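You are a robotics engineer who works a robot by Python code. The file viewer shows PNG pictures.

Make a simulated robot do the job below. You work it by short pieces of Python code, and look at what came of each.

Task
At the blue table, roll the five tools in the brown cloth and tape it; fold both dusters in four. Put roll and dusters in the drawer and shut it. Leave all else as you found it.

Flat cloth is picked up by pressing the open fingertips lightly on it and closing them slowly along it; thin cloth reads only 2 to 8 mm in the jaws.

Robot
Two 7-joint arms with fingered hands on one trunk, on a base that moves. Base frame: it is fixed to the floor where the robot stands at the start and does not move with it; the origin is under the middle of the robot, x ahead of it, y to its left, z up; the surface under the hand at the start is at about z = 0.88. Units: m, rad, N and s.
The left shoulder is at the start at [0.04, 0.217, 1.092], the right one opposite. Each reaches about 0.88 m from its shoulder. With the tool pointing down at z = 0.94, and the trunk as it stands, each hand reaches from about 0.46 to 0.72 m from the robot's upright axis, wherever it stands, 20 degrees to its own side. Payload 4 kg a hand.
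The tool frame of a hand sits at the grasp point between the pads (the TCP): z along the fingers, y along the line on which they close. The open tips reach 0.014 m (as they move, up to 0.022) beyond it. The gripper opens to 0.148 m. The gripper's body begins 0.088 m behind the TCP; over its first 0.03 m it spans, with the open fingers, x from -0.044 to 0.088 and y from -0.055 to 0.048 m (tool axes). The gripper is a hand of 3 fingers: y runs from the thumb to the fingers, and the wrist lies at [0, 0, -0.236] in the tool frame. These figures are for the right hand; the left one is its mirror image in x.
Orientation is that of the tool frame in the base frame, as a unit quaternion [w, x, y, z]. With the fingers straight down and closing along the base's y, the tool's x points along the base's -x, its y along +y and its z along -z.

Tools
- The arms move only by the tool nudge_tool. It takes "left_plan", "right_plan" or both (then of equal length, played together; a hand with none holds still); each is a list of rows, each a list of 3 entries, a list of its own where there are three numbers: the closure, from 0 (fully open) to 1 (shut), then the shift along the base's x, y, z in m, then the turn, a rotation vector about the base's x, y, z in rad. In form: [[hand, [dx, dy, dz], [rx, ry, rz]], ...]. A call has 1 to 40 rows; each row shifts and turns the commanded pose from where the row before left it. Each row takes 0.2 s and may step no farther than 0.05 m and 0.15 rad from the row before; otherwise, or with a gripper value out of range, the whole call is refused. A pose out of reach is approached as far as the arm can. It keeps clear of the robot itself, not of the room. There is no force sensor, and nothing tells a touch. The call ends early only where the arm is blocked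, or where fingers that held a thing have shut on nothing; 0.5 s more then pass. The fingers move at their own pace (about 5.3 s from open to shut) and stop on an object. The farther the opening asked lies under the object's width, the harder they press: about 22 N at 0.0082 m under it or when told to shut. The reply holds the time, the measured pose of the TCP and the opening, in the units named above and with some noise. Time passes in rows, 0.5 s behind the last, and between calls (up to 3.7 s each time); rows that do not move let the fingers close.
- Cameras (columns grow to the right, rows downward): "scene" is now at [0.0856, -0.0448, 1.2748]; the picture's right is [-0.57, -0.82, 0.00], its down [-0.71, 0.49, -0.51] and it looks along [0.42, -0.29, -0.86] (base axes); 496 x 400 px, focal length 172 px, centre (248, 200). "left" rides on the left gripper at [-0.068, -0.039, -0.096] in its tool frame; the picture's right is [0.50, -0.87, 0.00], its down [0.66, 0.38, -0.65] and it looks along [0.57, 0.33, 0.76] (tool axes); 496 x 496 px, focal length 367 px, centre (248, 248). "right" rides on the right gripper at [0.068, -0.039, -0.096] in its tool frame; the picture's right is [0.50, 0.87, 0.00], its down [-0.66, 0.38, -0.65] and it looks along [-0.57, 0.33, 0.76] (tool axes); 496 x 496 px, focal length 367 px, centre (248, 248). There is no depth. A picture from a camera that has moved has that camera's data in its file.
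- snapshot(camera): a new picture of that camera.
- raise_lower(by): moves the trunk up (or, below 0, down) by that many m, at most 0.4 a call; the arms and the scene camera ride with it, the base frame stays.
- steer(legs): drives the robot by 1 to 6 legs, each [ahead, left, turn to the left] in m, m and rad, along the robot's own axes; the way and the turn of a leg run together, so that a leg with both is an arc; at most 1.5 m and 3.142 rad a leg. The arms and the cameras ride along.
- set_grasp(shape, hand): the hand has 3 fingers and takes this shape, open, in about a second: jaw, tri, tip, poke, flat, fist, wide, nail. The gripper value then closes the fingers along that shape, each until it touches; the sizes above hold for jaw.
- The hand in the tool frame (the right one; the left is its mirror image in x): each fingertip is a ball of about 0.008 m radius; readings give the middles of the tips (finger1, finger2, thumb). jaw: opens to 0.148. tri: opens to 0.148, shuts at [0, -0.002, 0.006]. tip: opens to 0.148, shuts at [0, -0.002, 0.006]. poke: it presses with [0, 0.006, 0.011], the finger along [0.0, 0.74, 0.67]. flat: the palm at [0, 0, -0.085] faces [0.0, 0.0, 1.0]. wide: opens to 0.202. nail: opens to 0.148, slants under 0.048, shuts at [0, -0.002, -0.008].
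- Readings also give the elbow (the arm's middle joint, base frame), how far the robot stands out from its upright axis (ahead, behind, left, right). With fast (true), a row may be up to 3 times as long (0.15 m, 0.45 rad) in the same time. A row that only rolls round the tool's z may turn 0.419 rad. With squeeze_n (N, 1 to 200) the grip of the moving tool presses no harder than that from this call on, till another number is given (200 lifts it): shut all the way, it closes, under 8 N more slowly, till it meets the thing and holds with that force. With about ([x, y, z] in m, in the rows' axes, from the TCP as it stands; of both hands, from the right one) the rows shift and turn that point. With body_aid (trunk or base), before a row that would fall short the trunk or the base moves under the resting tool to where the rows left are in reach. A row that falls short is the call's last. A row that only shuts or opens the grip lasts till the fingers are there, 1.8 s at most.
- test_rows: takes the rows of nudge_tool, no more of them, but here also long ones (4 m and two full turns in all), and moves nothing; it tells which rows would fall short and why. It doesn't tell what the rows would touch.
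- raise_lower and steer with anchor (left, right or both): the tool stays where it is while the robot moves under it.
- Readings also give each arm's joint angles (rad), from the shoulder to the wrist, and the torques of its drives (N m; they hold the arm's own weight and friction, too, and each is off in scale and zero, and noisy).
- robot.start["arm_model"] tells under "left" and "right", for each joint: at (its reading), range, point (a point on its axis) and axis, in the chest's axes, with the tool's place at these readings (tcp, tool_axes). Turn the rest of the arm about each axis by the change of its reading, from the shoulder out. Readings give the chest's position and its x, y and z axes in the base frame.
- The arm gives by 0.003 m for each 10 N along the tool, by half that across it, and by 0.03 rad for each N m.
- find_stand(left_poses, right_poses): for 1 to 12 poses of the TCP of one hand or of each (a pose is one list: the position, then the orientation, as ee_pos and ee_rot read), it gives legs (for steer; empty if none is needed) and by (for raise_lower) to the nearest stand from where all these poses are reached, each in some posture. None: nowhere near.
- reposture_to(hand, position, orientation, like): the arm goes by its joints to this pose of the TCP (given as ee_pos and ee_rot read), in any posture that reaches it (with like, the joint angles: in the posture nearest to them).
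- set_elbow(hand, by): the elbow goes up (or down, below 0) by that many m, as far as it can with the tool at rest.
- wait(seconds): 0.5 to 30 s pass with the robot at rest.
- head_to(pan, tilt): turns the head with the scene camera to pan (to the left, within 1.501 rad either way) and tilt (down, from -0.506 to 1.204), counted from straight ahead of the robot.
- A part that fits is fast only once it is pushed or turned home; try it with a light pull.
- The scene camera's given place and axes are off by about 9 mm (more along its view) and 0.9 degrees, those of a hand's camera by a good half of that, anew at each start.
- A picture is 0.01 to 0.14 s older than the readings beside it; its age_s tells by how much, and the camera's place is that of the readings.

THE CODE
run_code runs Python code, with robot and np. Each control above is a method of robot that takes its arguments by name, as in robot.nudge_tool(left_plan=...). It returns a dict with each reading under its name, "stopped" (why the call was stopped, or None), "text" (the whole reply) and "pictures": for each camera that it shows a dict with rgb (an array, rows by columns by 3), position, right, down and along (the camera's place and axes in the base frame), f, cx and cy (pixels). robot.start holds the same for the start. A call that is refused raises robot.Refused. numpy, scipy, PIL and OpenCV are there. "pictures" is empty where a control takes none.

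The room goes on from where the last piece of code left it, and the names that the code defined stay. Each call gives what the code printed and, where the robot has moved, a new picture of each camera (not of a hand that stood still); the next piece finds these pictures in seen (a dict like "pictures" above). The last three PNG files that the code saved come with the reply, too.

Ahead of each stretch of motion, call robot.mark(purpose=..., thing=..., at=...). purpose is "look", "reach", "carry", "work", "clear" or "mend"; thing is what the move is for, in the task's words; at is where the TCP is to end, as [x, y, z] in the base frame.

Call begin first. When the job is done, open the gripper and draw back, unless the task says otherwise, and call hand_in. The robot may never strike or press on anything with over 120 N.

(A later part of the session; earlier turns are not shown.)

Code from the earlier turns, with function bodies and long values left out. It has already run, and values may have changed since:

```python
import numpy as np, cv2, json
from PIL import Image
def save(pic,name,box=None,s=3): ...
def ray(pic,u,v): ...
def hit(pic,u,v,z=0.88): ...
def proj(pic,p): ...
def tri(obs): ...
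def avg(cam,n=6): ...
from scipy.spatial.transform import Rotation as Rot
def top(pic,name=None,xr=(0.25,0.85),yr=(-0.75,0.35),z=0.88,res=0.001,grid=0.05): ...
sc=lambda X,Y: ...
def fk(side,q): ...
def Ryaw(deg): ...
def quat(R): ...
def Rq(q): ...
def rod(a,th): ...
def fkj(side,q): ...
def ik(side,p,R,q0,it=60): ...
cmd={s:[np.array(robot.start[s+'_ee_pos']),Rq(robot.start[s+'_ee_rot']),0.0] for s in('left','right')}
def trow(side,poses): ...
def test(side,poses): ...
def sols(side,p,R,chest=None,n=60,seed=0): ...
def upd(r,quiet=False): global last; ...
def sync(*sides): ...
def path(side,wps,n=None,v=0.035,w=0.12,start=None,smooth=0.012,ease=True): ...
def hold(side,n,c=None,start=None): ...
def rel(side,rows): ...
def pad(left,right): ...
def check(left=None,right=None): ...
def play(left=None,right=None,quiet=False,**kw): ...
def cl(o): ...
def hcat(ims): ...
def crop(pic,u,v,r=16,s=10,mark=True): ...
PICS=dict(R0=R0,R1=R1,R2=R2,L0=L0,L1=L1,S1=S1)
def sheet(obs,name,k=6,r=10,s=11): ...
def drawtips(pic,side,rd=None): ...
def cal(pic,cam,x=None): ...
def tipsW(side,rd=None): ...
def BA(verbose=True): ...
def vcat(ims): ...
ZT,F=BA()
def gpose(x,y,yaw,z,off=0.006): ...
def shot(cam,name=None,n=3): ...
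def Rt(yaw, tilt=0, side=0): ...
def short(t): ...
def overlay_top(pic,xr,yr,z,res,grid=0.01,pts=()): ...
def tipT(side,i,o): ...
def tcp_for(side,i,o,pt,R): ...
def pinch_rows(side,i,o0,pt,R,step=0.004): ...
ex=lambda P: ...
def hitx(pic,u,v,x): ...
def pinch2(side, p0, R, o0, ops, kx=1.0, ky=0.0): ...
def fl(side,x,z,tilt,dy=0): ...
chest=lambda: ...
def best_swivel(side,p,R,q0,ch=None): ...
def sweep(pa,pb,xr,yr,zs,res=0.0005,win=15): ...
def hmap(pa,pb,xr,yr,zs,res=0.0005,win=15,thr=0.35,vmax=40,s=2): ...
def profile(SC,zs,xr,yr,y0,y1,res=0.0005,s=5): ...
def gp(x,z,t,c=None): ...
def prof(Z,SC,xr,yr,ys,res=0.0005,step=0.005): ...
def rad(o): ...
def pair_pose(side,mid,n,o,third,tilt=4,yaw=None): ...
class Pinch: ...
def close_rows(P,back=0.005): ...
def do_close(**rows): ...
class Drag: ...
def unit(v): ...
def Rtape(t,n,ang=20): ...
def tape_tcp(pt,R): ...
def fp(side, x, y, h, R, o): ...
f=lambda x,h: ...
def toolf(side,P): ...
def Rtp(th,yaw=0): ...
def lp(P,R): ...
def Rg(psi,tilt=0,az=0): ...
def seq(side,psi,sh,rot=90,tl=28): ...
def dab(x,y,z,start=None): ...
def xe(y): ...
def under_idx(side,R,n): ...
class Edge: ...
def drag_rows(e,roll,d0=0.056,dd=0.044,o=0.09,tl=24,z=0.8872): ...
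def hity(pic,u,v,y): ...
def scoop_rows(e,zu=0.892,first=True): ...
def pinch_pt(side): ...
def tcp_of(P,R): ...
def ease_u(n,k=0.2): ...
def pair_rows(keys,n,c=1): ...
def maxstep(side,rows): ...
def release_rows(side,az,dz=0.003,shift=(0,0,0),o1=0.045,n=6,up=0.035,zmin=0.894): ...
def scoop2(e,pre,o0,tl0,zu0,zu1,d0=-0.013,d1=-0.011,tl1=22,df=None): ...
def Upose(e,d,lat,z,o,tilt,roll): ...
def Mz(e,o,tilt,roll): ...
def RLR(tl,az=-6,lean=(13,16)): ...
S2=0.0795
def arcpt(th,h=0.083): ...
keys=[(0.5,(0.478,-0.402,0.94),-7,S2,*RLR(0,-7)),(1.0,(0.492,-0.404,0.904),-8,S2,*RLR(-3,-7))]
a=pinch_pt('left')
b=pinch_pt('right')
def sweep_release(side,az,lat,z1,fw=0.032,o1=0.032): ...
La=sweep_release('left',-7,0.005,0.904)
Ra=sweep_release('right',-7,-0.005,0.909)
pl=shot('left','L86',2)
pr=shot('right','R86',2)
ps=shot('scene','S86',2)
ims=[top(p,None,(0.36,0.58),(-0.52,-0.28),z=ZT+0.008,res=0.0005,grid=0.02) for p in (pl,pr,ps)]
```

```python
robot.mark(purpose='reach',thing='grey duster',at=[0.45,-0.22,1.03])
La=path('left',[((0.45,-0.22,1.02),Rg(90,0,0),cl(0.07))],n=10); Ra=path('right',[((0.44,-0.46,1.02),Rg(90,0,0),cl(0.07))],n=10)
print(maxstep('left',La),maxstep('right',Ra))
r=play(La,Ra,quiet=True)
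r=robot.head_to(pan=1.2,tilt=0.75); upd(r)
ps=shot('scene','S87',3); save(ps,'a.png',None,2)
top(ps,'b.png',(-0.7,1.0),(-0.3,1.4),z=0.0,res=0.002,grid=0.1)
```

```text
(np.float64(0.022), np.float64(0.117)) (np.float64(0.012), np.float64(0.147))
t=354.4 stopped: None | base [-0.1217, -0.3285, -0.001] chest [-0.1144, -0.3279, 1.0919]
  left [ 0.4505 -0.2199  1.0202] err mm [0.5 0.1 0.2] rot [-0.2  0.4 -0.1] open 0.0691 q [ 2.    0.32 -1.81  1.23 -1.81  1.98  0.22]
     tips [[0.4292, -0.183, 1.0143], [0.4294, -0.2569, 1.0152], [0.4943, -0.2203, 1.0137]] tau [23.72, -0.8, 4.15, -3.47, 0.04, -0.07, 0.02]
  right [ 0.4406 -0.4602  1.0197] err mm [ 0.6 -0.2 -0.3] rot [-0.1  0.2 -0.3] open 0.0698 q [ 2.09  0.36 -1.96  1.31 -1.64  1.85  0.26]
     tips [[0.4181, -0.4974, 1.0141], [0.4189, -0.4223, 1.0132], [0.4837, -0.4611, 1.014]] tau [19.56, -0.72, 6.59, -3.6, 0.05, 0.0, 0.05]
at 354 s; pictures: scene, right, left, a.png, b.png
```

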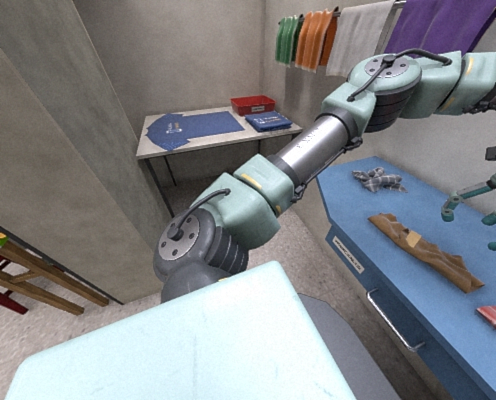

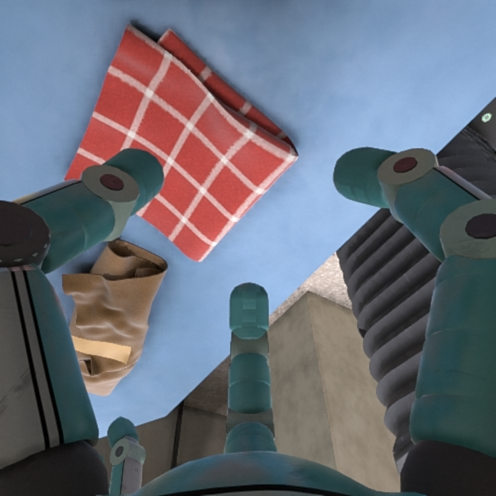

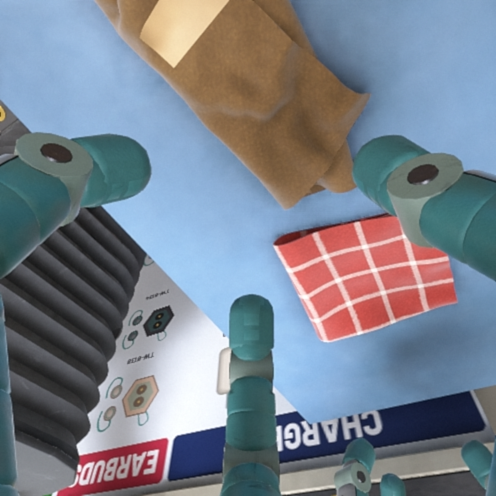

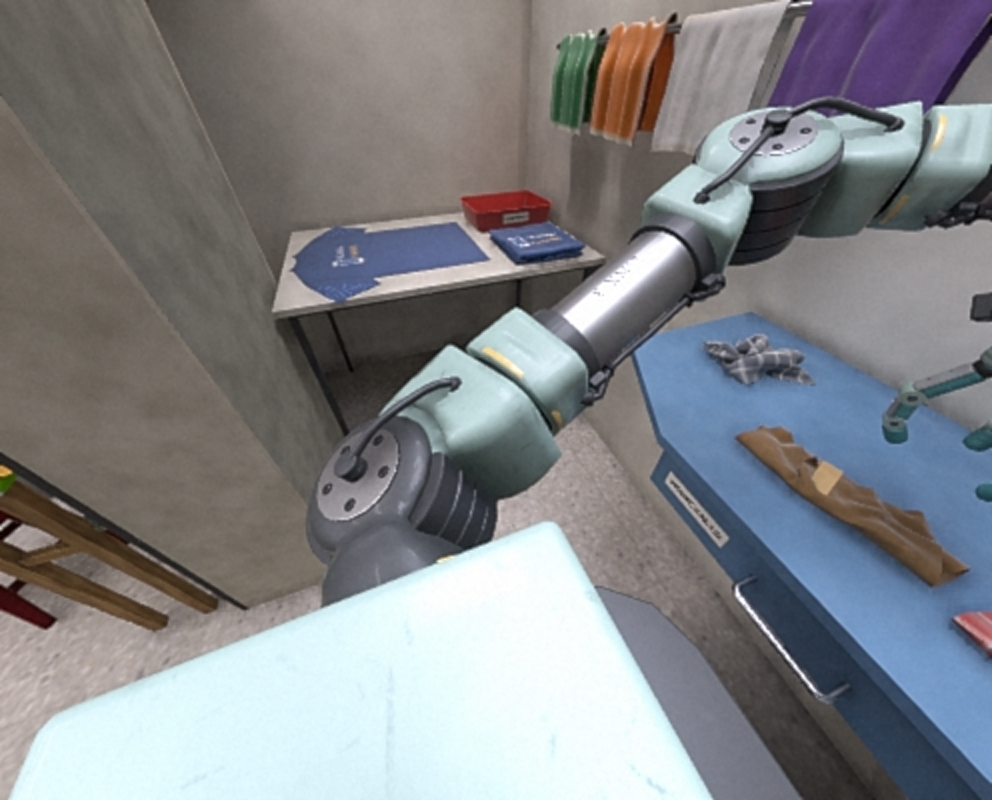

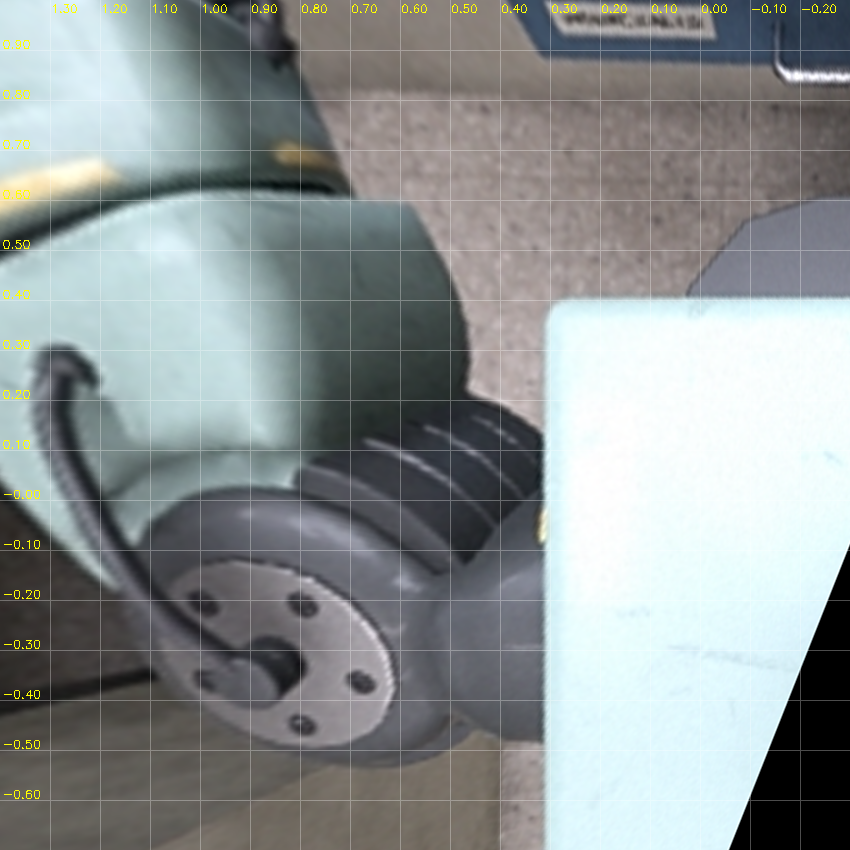

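```python
pr=shot('right','R87',2); pl=shot('left','L87',2)
print('pillar R',[hit(pr,u,v,0).round(3) for u,v in [(307,291),(348,308),(268,322)]])
print('pillar S',[hit(ps,u/2,v/2,0).round(3) for u,v in [(247,608),(320,585),(0,452)]])
print('table',[hit(ps,u/2,v/2,ZT).round(3) for u,v in [(663,443),(633,350),(750,312),(992,785)]])
s86=cal(PICS['S86'],'scene'); s77=cal(PICS['S77'],'scene')
print('table s77',[hit(s77,u,v,ZT).round(3) for u,v in [(20,215),(58,146),(105,236)]])
def hitx(pic,u,v,x):
    o,d=ray(pic,u,v); return o+d*(x-o[0])/d[0]
print('towels',[hitx(ps,u/2,v/2,0.70).round(3) for u,v in [(930,105),(992,10),(775,105),(820,0),(655,150),(560,128)]])
print('other table',[hit(ps,u/2,v/2,0.8).round(3) for u,v in [(272,312),(605,260)]])
save(ps,'a.png',(335,155,425,210),10)
top(ps,'b.png',(0.28,0.80),(-0.12,0.28),z=ZT+0.005,res=0.0006,grid=0.05)
```

```text
pillar R [array([-0.374,  0.392,  0.   ]), array([-0.613,  0.393,  0.   ]), array([-0.339,  0.668,  0.   ])]
pillar S [array([-0.719,  0.407,  0.   ]), array([-0.488,  0.392,  0.   ]), array([-1.92 ,  1.609,  0.   ])]
table [array([ 0.31 , -0.019,  0.879]), array([0.428, 0.207, 0.879]), array([0.793, 0.231, 0.879]), array([ 0.307, -0.406,  0.879])]
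table s77 [array([0.448, 0.231, 0.879]), array([0.85 , 0.288, 0.879]), array([ 0.305, -0.033,  0.879])]
towels [array([0.7  , 0.1  , 1.271]), array([0.7  , 0.099, 1.355]), array([0.7  , 0.32 , 1.263]), array([0.7  , 0.317, 1.385]), array([0.7  , 0.59 , 1.166]), array([0.7  , 1.074, 1.173])]
other table [array([-0.343,  0.857,  0.8  ]), array([0.794, 0.81 , 0.8  ])]
at 354 s; pictures: a.png, b.png
```

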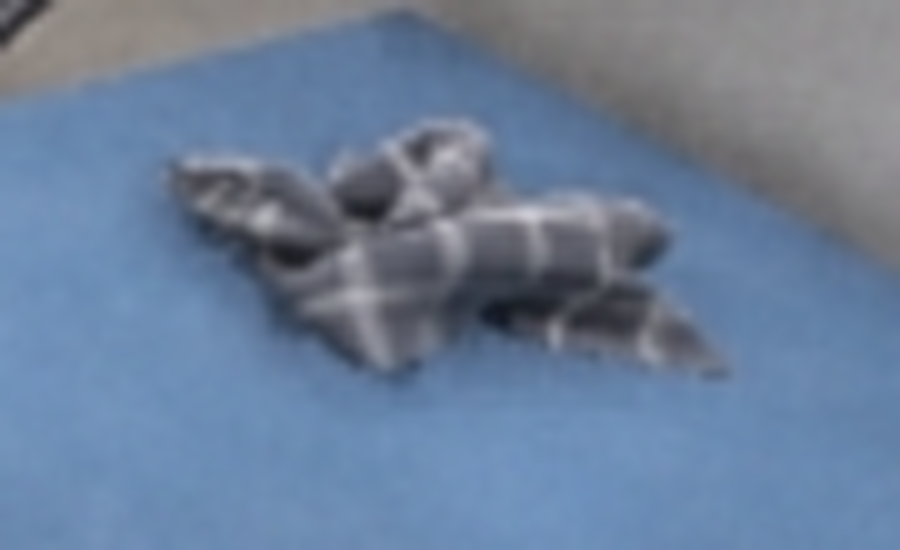

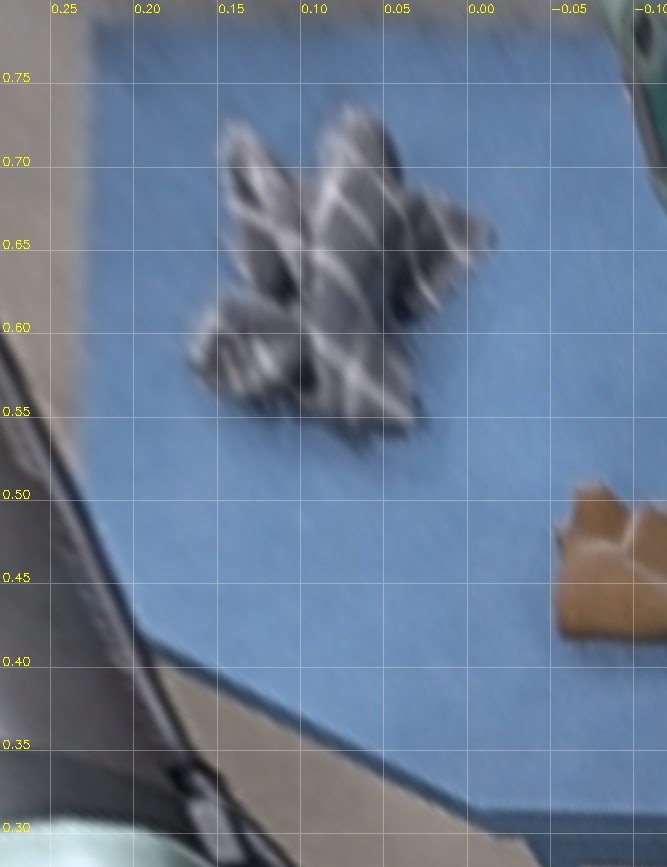

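```python
G=np.array([[0.62,0.08,0.895],[0.54,0.03,0.885],[0.585,0.17,0.885],[0.655,-0.015,0.885],[0.70,0.135,0.89]])
out=[]
for k,p in PICS.items():
    if k[0] not in 'LR': continue
    try:
        uv=proj(p,G); dep=(G-np.array(p['position']))@np.array(p['along'])
    except Exception as e: continue
    ok=(dep>0)&(uv[:,0]>0)&(uv[:,0]<496)&(uv[:,1]>0)&(uv[:,1]<496)
    if ok.sum()>=4: out.append((np.linalg.norm(G[0]-p['position']).round(2),k,uv[0].round(0).tolist(),np.round(p['position'],2).tolist()))
for o in sorted(out)[:25]: print(o)
```

```text
(np.float64(0.31), 'R4', [190.0, 431.0], [0.71, -0.19, 1.01])
(np.float64(0.41), 'R62', [64.0, 154.0], [0.43, -0.27, 1.01])
(np.float64(0.41), 'R63', [64.0, 154.0], [0.43, -0.27, 1.01])
(np.float64(0.42), 'R61', [90.0, 145.0], [0.43, -0.26, 1.04])
(np.float64(0.42), 'R9', [29.0, 465.0], [0.6, -0.33, 1.02])
(np.float64(0.45), 'R64', [77.0, 131.0], [0.39, -0.29, 1.04])
(np.float64(0.51), 'R22', [205.0, 440.0], [0.49, -0.38, 1.08])
(np.float64(0.65), 'R84', [373.0, 418.0], [0.44, -0.53, 0.99])
(np.float64(0.65), 'R85', [362.0, 420.0], [0.43, -0.53, 0.99])
(np.float64(0.66), 'R86', [387.0, 372.0], [0.46, -0.55, 1.03])
(np.float64(0.67), 'R83', [340.0, 373.0], [0.39, -0.53, 1.05])
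(np.float64(0.69), 'R72', [52.0, 379.0], [0.3, -0.42, 1.25])
(np.float64(0.69), 'R78', [266.0, 474.0], [0.23, -0.49, 0.96])
(np.float64(0.69), 'R79', [270.0, 458.0], [0.23, -0.49, 0.96])
(np.float64(0.7), 'R77', [257.0, 466.0], [0.22, -0.49, 0.97])
(np.float64(0.7), 'R80', [264.0, 453.0], [0.22, -0.49, 0.98])
(np.float64(0.71), 'R81', [284.0, 363.0], [0.22, -0.51, 0.95])
(np.float64(0.71), 'R82', [284.0, 362.0], [0.22, -0.51, 0.95])
at 354 s; pictures: none, as the robot has not moved
```

```python
save(PICS['R4'],'a.png',(80,360,320,496),5); save(PICS['R61'],'b.png',(30,40,180,250),5); save(PICS['R22'],'c.png',(130,390,290,496),6)
```

```text
at 354 s; pictures: a.png, b.png, c.png
```

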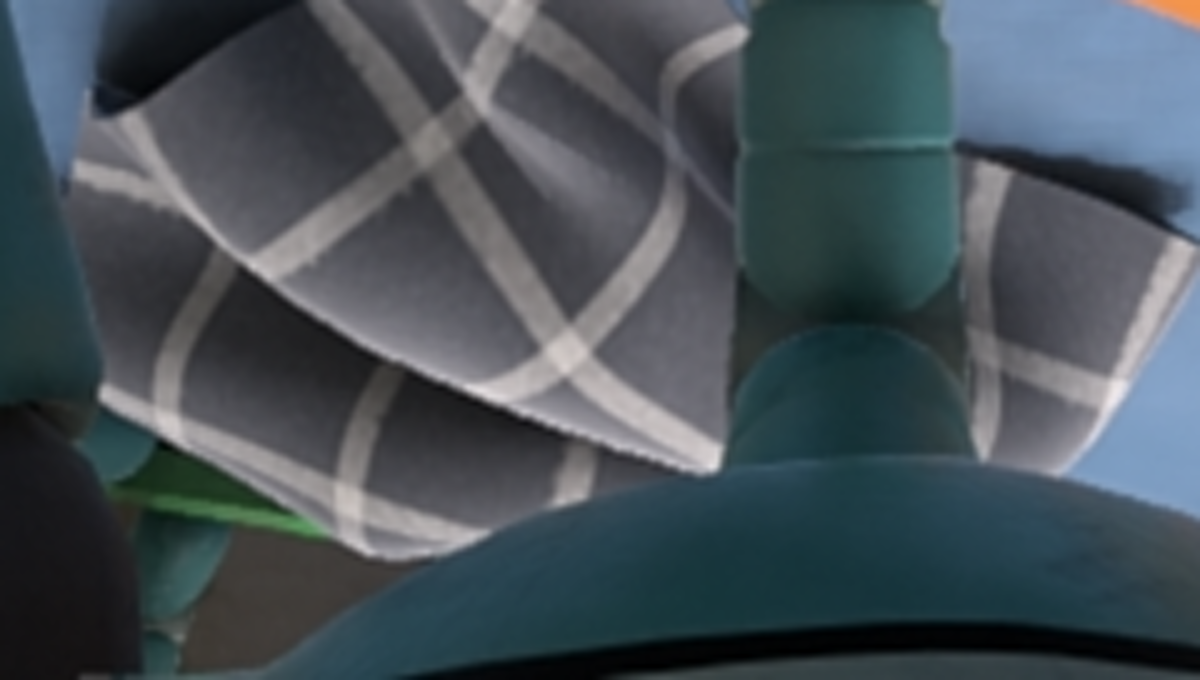

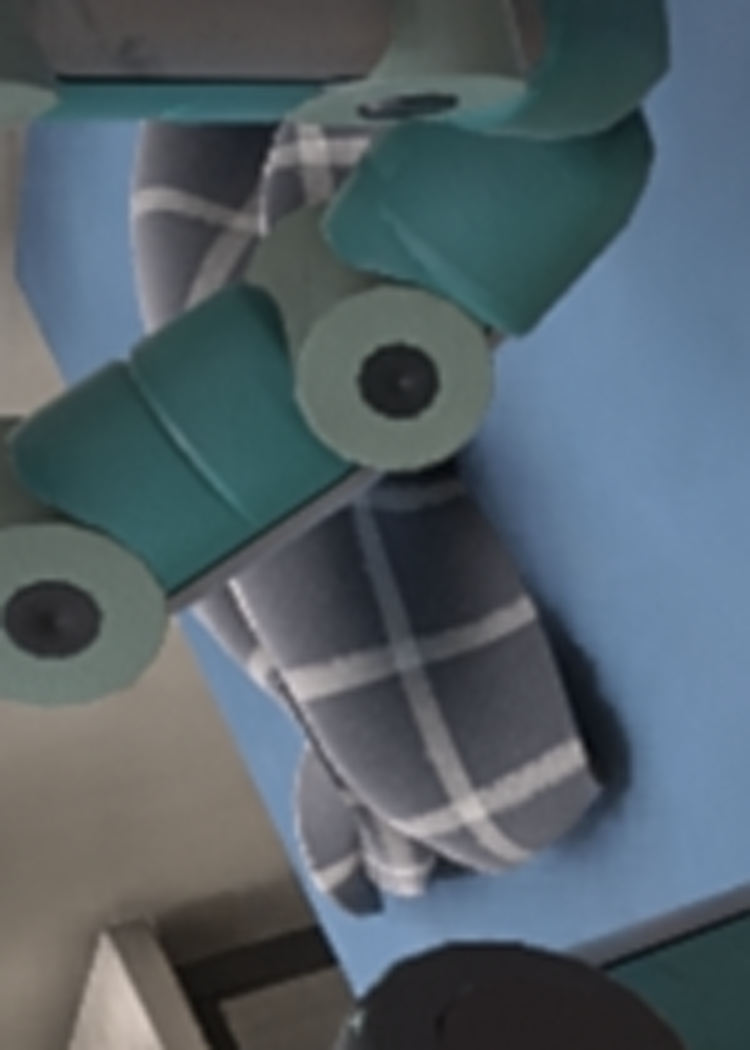

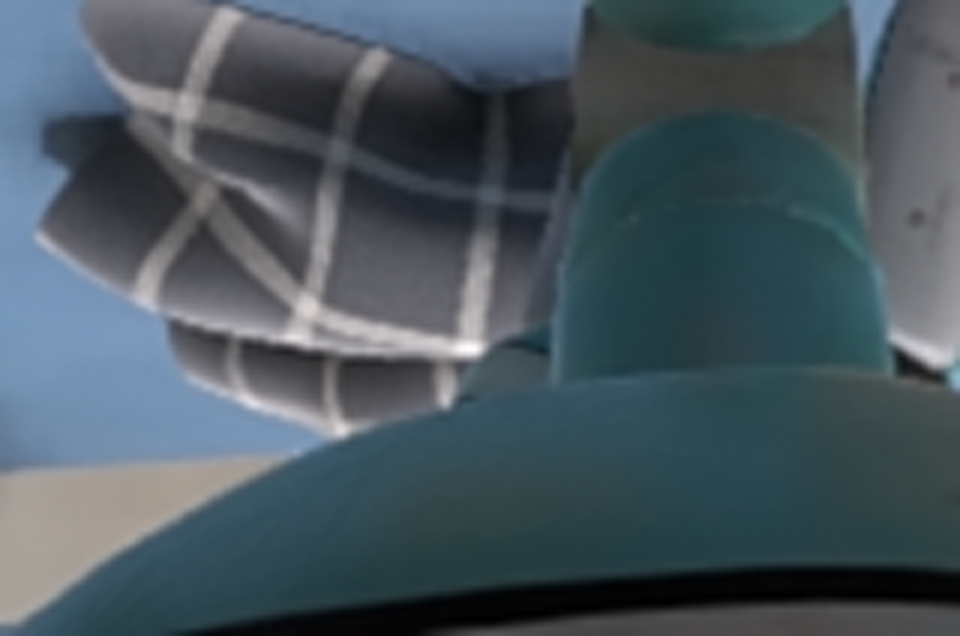

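```python
robot.mark(purpose='reach',thing='grey duster',at=[0.53,0.08,1.02])
r=robot.steer(legs=[[0.10,0.44,0],[-0.03,0.13,-0.47]]); upd(r); sync()
r=robot.head_to(pan=0.1,tilt=0.8); upd(r,True)
pl=shot('left','L88',2); pr=shot('right','R88',2); ps=shot('scene','S88',3)
save(pr,'a.png',None,2); save(ps,'b.png',None,2)
```

```text
t=358.7 stopped: None | base [-0.0225, 0.2423, -0.47] chest [-0.0159, 0.2377, 1.0919]
  left [0.5375 0.0803 1.0198] err mm [ 87.5 300.3  -0.2] rot [  0.3   0.3 -26.8] open 0.0691 q [ 2.    0.32 -1.81  1.23 -1.81  1.98  0.22]
     tips [[0.5351, 0.1229, 1.0142], [0.502, 0.0568, 1.0145], [0.5764, 0.0603, 1.0133]] tau [24.92, 0.12, 4.06, -2.96, -0.04, -0.07, -0.06]
  right [ 0.4203 -0.1302  1.0189] err mm [-19.7 329.8  -1.1] rot [  0.1   0.2 -27.1] open 0.0698 q [ 2.09  0.36 -1.96  1.31 -1.64  1.85  0.26]
     tips [[0.3834, -0.1533, 1.0133], [0.418, -0.0866, 1.0125], [0.4584, -0.1503, 1.0132]] tau [20.06, -0.25, 6.9, -3.29, 0.09, 0.03, 0.07]
at 360 s; pictures: scene, right, left, a.png, b.png
```

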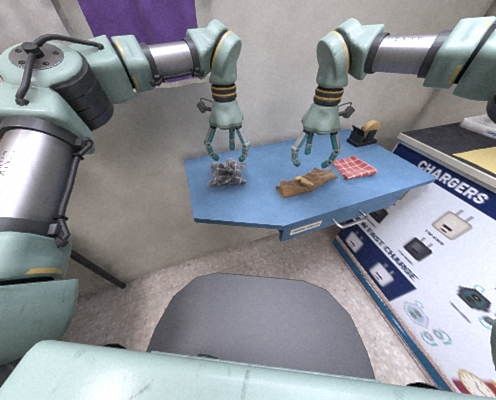

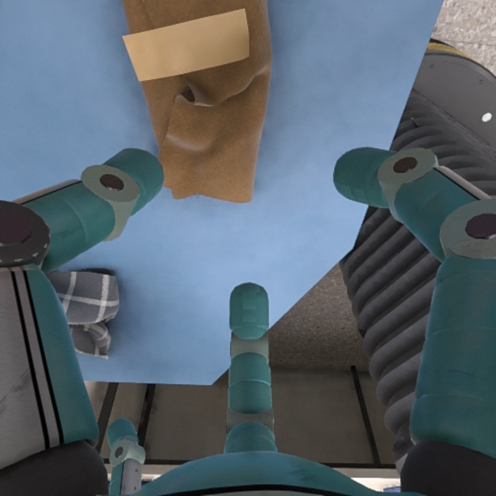

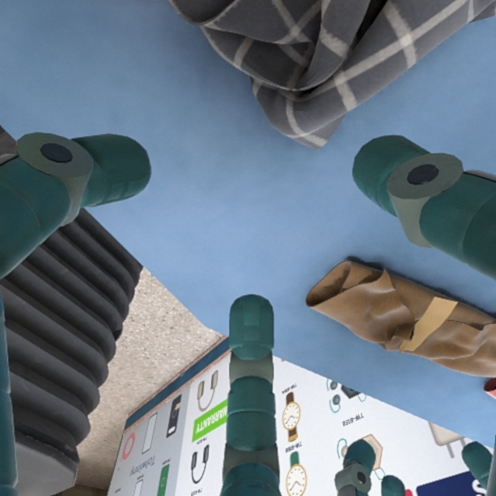

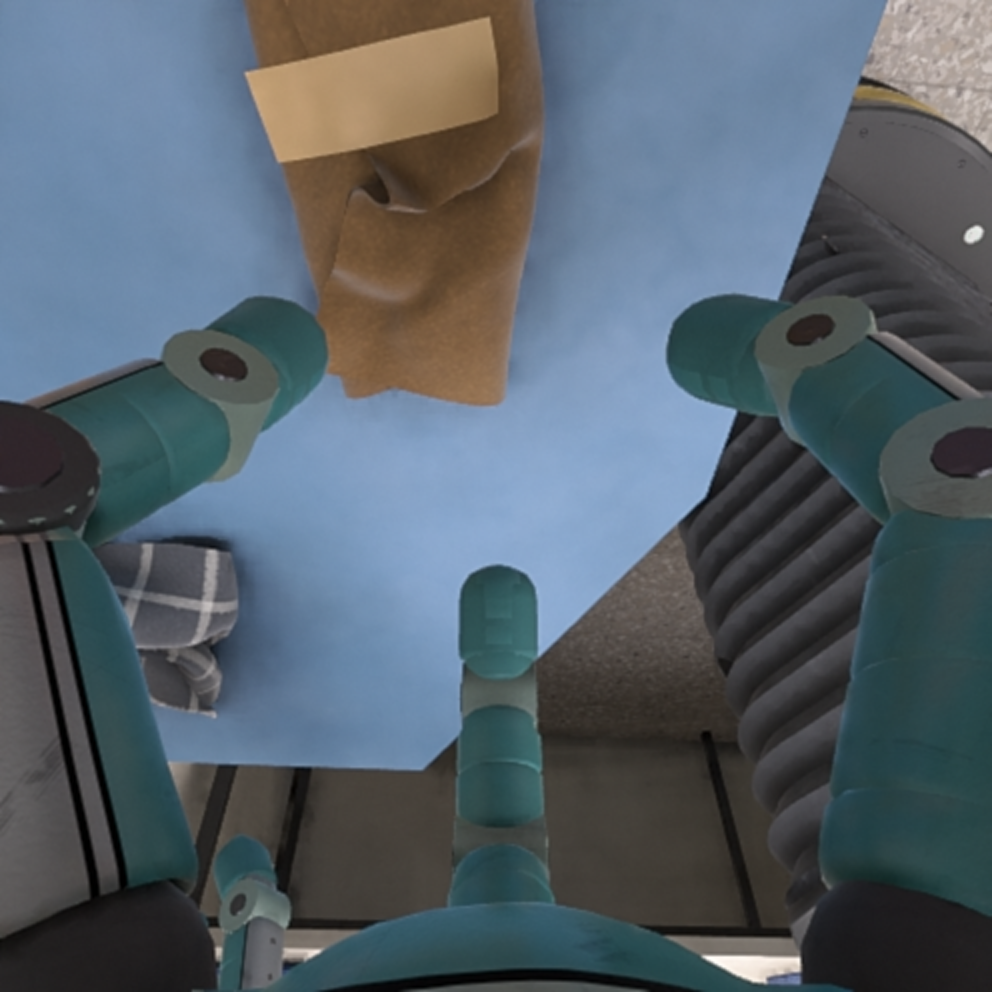

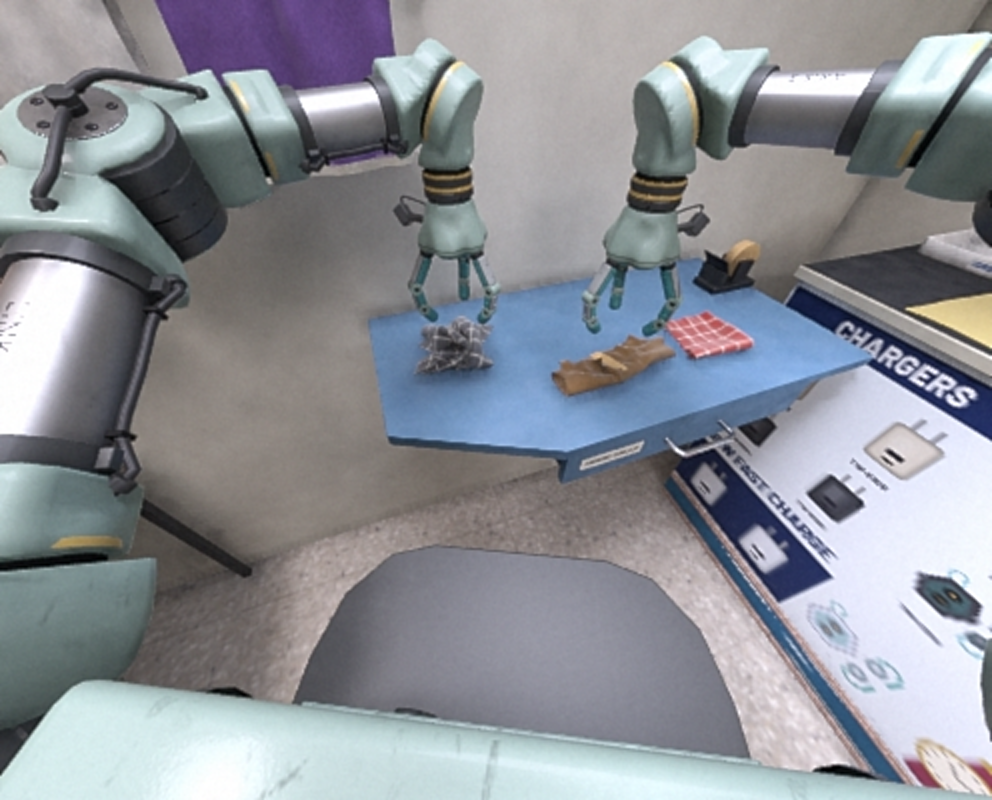

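```python
def campic(side,p,R):
    s=1 if side=='right' else -1
    pos=p+R@np.array([s*0.068,-0.039,-0.096])
    return dict(position=pos,right=R@np.array([0.5,s*0.87,0]),down=R@np.array([-s*0.66,0.38,-0.65]),along=R@np.array([-s*0.57,0.33,0.76]),f=367,cx=248,cy=248)
for side,p,R in [('left',(0.54,0.21,0.99),Rg(125,15,-27)),('left',(0.55,0.21,0.99),Rg(140,12,-27)),('left',(0.56,0.2,1.0),Rg(135,10,-27)),('right',(0.5,0.0,0.99),Rg(10,15,-10)),('right',(0.53,0.02,1.0),Rg(0,15,0)),('right',(0.53,0.02,1.0),Rg(20,20,0))]:
    print(side,p,proj(campic(side,np.array(p),R),G).round(0).tolist())
print('edge',hit(pr,707/2,500/2,ZT).round(4),hit(pr,427/2,770/2,ZT).round(4),hit(pl,143,268,ZT).round(4),hit(pl,205,327,ZT).round(4),hit(pl,100,207,ZT).round(4),hit(pr,885/2,0,ZT).round(4))
save(pl,'a.png',(150,0,496,170),4)
```

```text
left (0.54, 0.21, 0.99) [[302.0, 258.0], [201.0, 295.0], [274.0, 158.0], [311.0, 307.0], [413.0, 195.0]]
left (0.55, 0.21, 0.99) [[255.0, 272.0], [145.0, 288.0], [254.0, 167.0], [251.0, 322.0], [371.0, 236.0]]
left (0.56, 0.2, 1.0) [[263.0, 258.0], [155.0, 280.0], [250.0, 146.0], [266.0, 314.0], [381.0, 214.0]]
right (0.5, 0.0, 0.99) [[255.0, 267.0], [278.0, 168.0], [363.0, 296.0], [139.0, 213.0], [248.0, 319.0]]
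right (0.53, 0.02, 1.0) [[278.0, 219.0], [282.0, 92.0], [402.0, 233.0], [146.0, 182.0], [281.0, 282.0]]
right (0.53, 0.02, 1.0) [[250.0, 210.0], [301.0, 95.0], [354.0, 258.0], [129.0, 129.0], [228.0, 268.0]]
edge [ 0.3178 -0.0044  0.8794] [0.4417 0.2324 0.8794] [0.3627 0.0802 0.8794] [ 0.3203 -0.0051  0.8794] [0.4046 0.1328 0.8794] [ 0.3136 -0.1891  0.8794]
at 360 s; pictures: a.png
```

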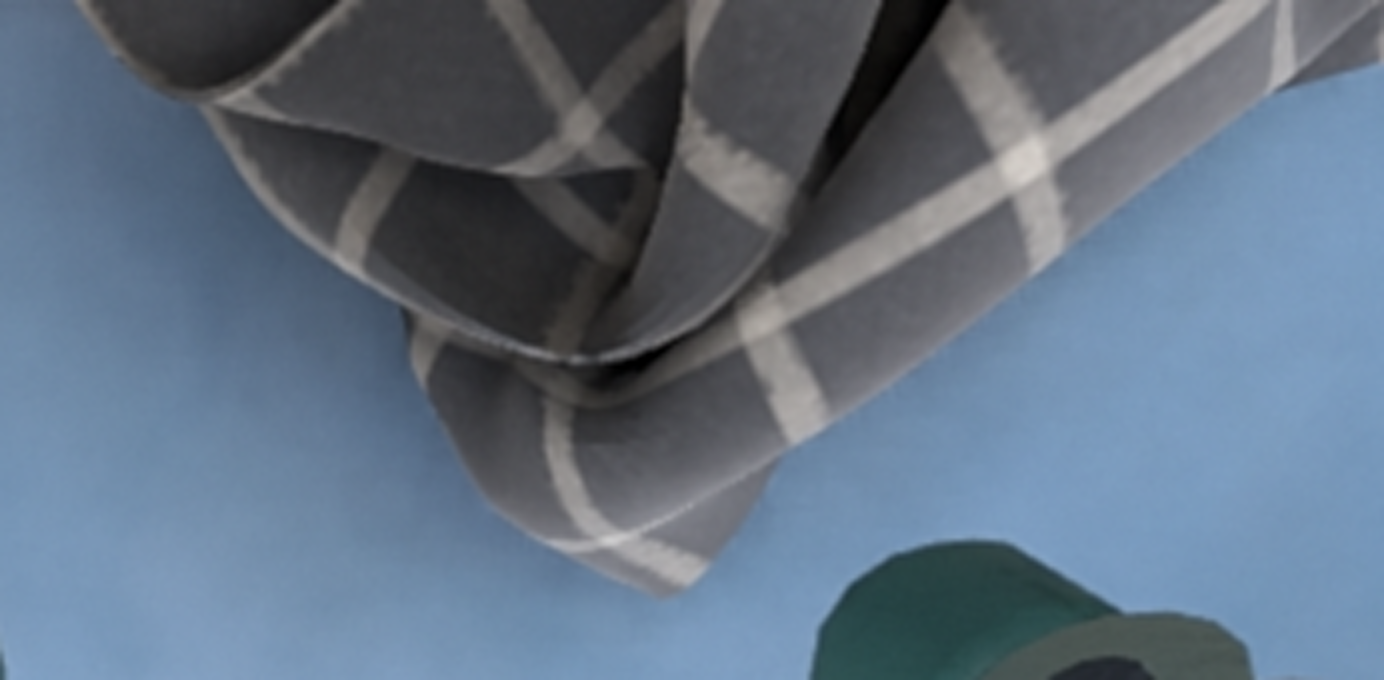

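```python
gl=(np.array([0.56,0.20,1.0]),Rg(128,20,-27),cl(0.085)); gr=(np.array([0.53,0.015,1.0]),Rg(20,22,0),cl(0.085))
print(proj(campic('left',gl[0],gl[1]),G).round(0).tolist())
La=path('left',[gl],n=13); Ra=path('right',[gr],n=13); print(maxstep('left',La),check(La,Ra).split('\n')[0])
robot.mark(purpose='reach',thing='grey duster',at=[float(x) for x in gr[0]])
r=play(La,Ra)
pl=shot('left','L89',3); pr=shot('right','R89',3)
def bright(p,g=0.7):
    im=p['rgb'] if isinstance(p,dict) else p
    return (255*(im/255.0)**g).astype(np.uint8)
save(bright(pl),'a.png',(60,0,460,400),3); save(bright(pr),'b.png',(60,0,460,400),3)
```

```text
[[258.0, 232.0], [156.0, 273.0], [226.0, 126.0], [270.0, 283.0], [368.0, 169.0]]
(np.float64(0.012), np.float64(0.114)) every row is in reach
t=364.3 stopped: None | base [-0.0226, 0.2424, -0.468] chest [-0.0158, 0.2402, 1.0919]
  left [0.5597 0.2011 1.0003] err mm [-0.3  1.1  0.3] rot [ 0.  -0.2  0.2] open 0.085 q [ 1.94  0.8  -1.65  1.89 -2.16  1.82  1.66]
     tips [[0.5189, 0.2168, 0.9779], [0.5671, 0.1517, 1.0045], [0.6006, 0.2316, 1.002]] tau [19.64, -3.19, 4.81, -2.77, -0.37, -0.1, -0.13]
  right [0.5293 0.0164 1.0003] err mm [-0.7  1.4  0.3] rot [-0.1  0.2  0.3] open 0.0842 q [ 1.96  0.15 -1.76  1.39 -1.86  1.46  1.57]
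     tips [[0.4848, 0.0247, 0.9769], [0.5608, 0.0551, 1.0061], [0.5469, -0.0309, 1.0016]] tau [19.24, 1.87, 6.95, -3.43, -0.23, -0.28, -0.04]
at 364 s; pictures: scene, right, left, a.png, b.png
```

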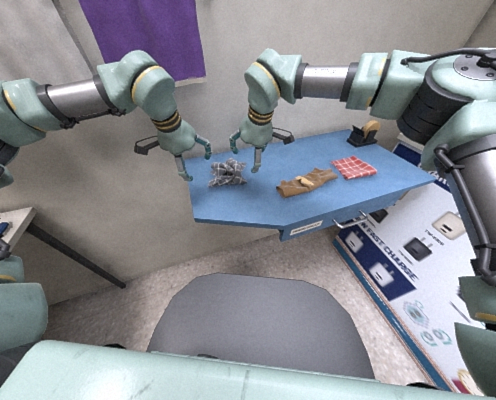

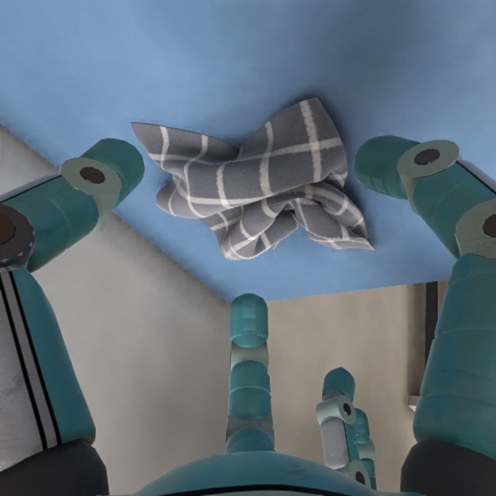

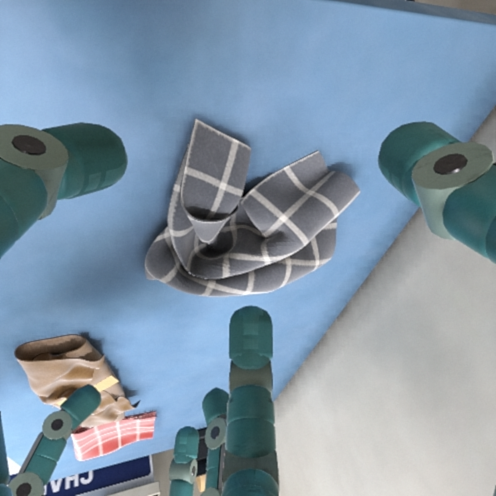

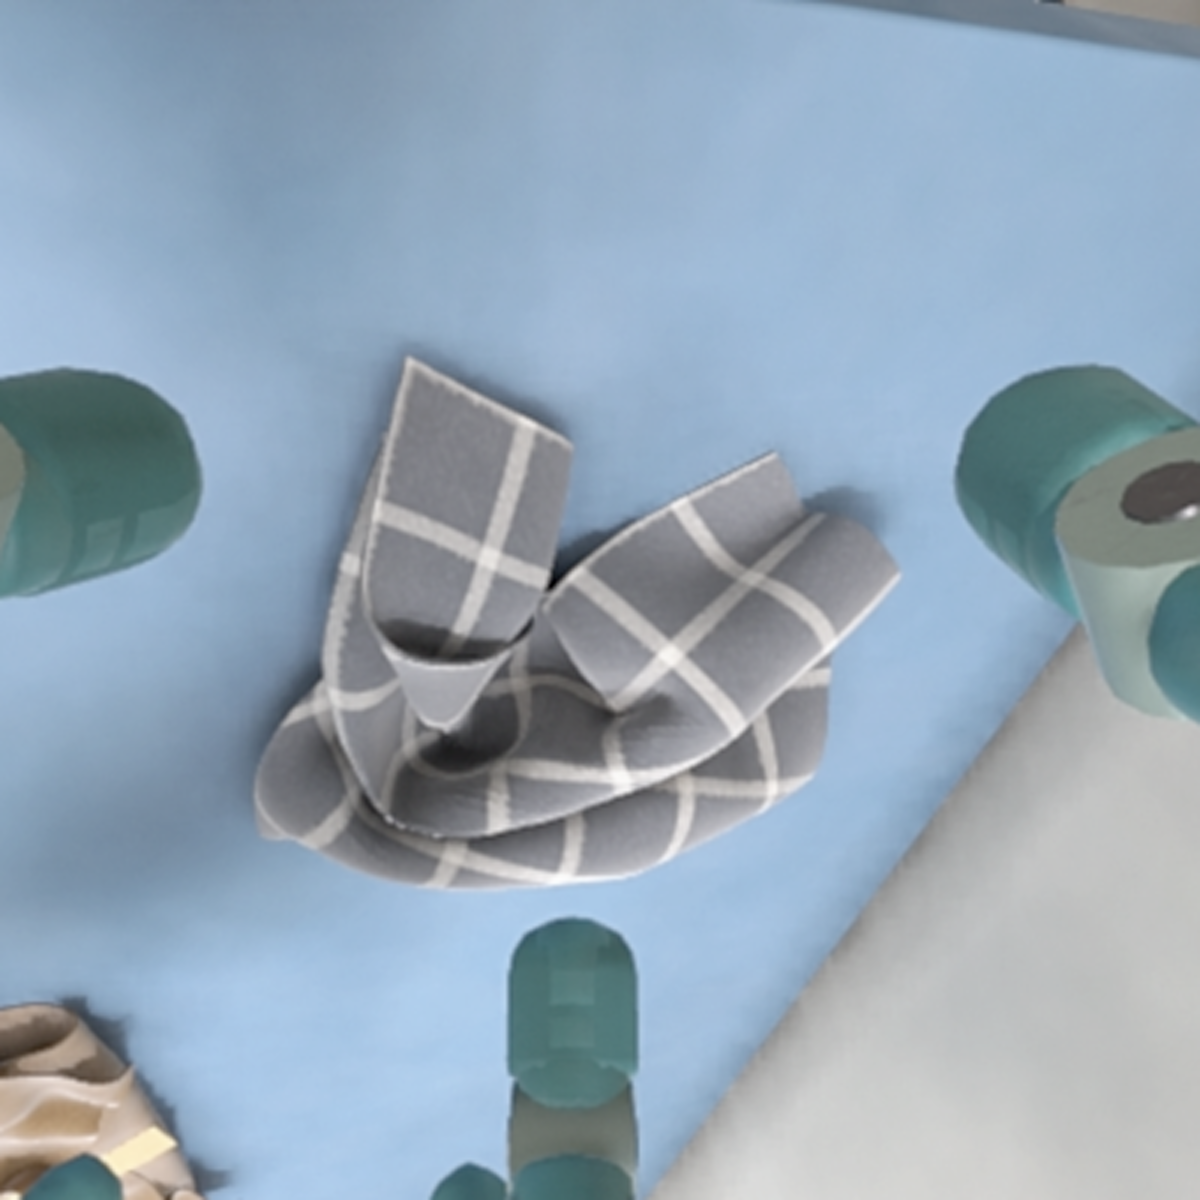

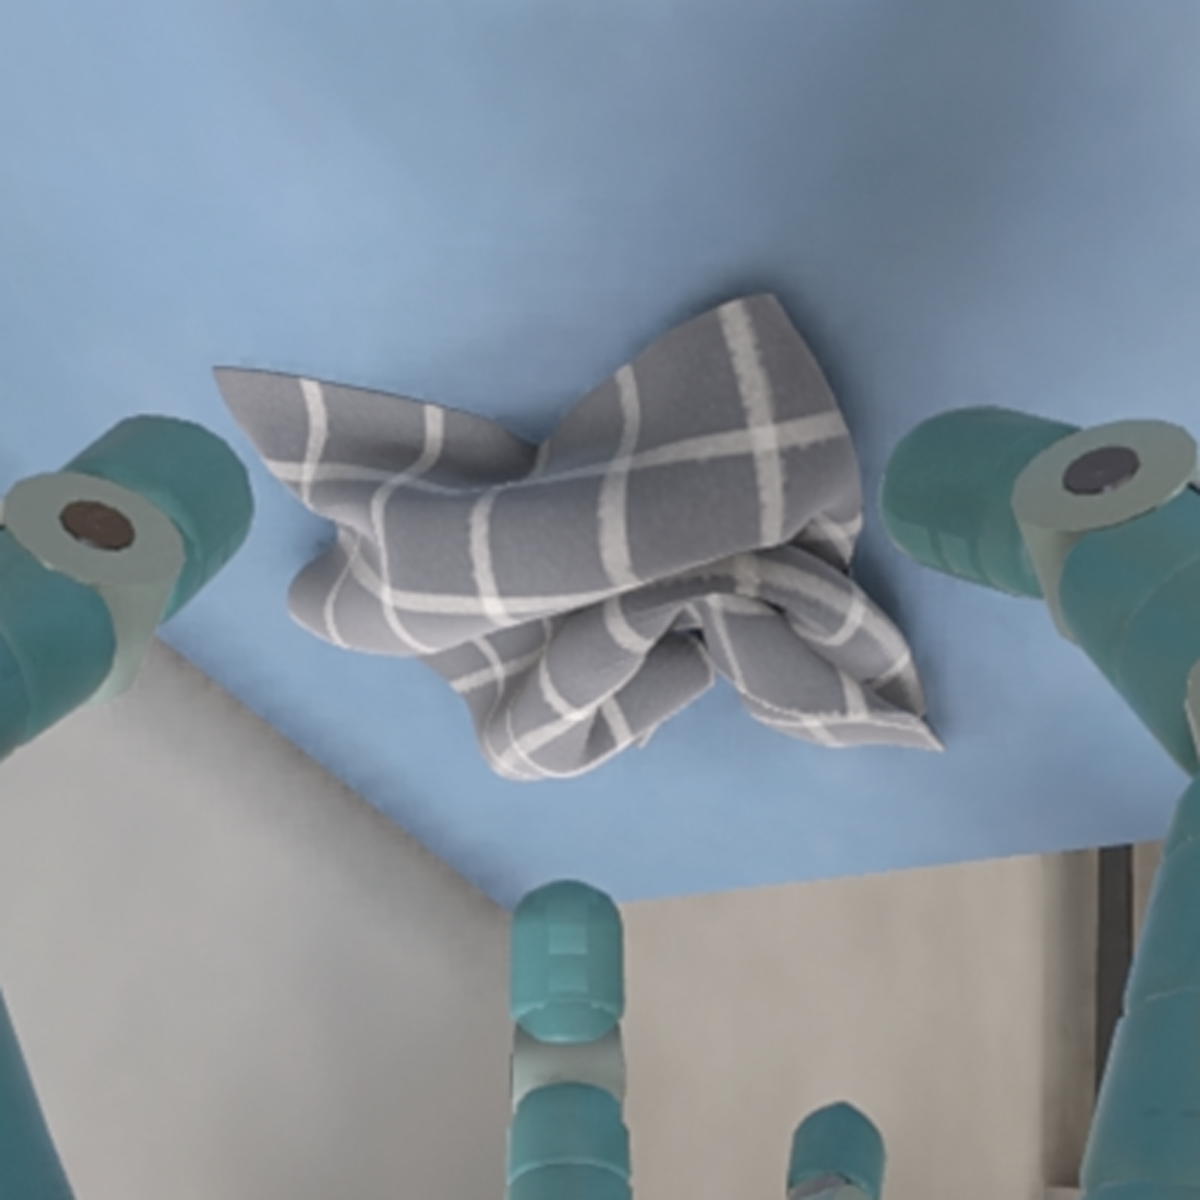

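```python
def L3(u,v): return (pl,60+u/3,v/3)
def R3(u,v): return (pr,60+u/3,v/3)
l88=cal(PICS['L88'],'left'); r88=cal(PICS['R88'],'right')
print('C1',tri([L3(408,357),R3(943,750)]),tri([L3(408,357),(r88,217/2,717/2)]))
print('C2',tri([L3(265,838),R3(772,295)]),tri([(l88,150+668/4,597/4),R3(772,295)]))
print('C2 line end',tri([(l88,150+697/4,580/4),R3(732,300)]))
print('C2 cross',tri([L3(300,842),R3(762,437)]), 'C2 edge l',tri([L3(290,718),R3(838,422)]))
print('C1 e1',tri([L3(377,512),R3(855,712)]),'C1 e2',tri([L3(525,425),R3(820,740)]))
print('C3',hit(pr,60+215/3,367/3,ZT+0.003),hit(pr,60+308/3,380/3,ZT+0.003),hit(pr,60+435/3,405/3,ZT+0.003))
print('C4',tri([L3(776,452),R3(642,748)]))
ims=[bright(top(p,None,(0.50,0.74),(-0.04,0.20),z=ZT+0.012,res=0.0004,grid=0.02)) for p in (pl,pr,l88)]
Image.fromarray(hcat(ims)).save('a.png')
save(bright(pr),'b.png',(270,150,400,270),8); save(bright(r88),'c.png',(40,255,140,370),8)
```

```text
C1 (array([0.5675, 0.1722, 0.8822]), [[1.5, 0.6], [1.1, -0.4]]) (array([0.5649, 0.173 , 0.8819]), [[-3.0, -0.9], [-1.6, 0.3]])
C2 (array([0.5332, 0.0312, 0.889 ]), [[-0.6, -0.2], [-0.9, 0.4]]) (array([0.5338, 0.0303, 0.889 ]), [[-2.3, 0.4], [-2.6, -0.4]])
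C2 line end (array([0.5396, 0.0278, 0.8896]), [[-0.5, 0.1], [-0.6, -0.1]])
C2 cross (array([0.542 , 0.0484, 0.9046]), [[0.8, 0.3], [1.0, -0.5]]) C2 edge l (array([0.5421, 0.0676, 0.8782]), [[-0.7, -0.2], [-0.8, 0.4]])
C1 e1 (array([0.5673, 0.1391, 0.8915]), [[11.2, 4.8], [9.6, -3.4]]) C1 e2 (array([0.5947, 0.1559, 0.8827]), [[3.5, 1.7], [2.7, -1.2]])
C3 [ 0.6608 -0.0195  0.8824] [ 0.6414 -0.0043  0.8824] [0.6176 0.017  0.8824]
C4 (array([0.6567, 0.1455, 0.8786]), [[-0.5, -0.3], [-0.4, 0.3]])
at 364 s; pictures: a.png, b.png, c.png
```

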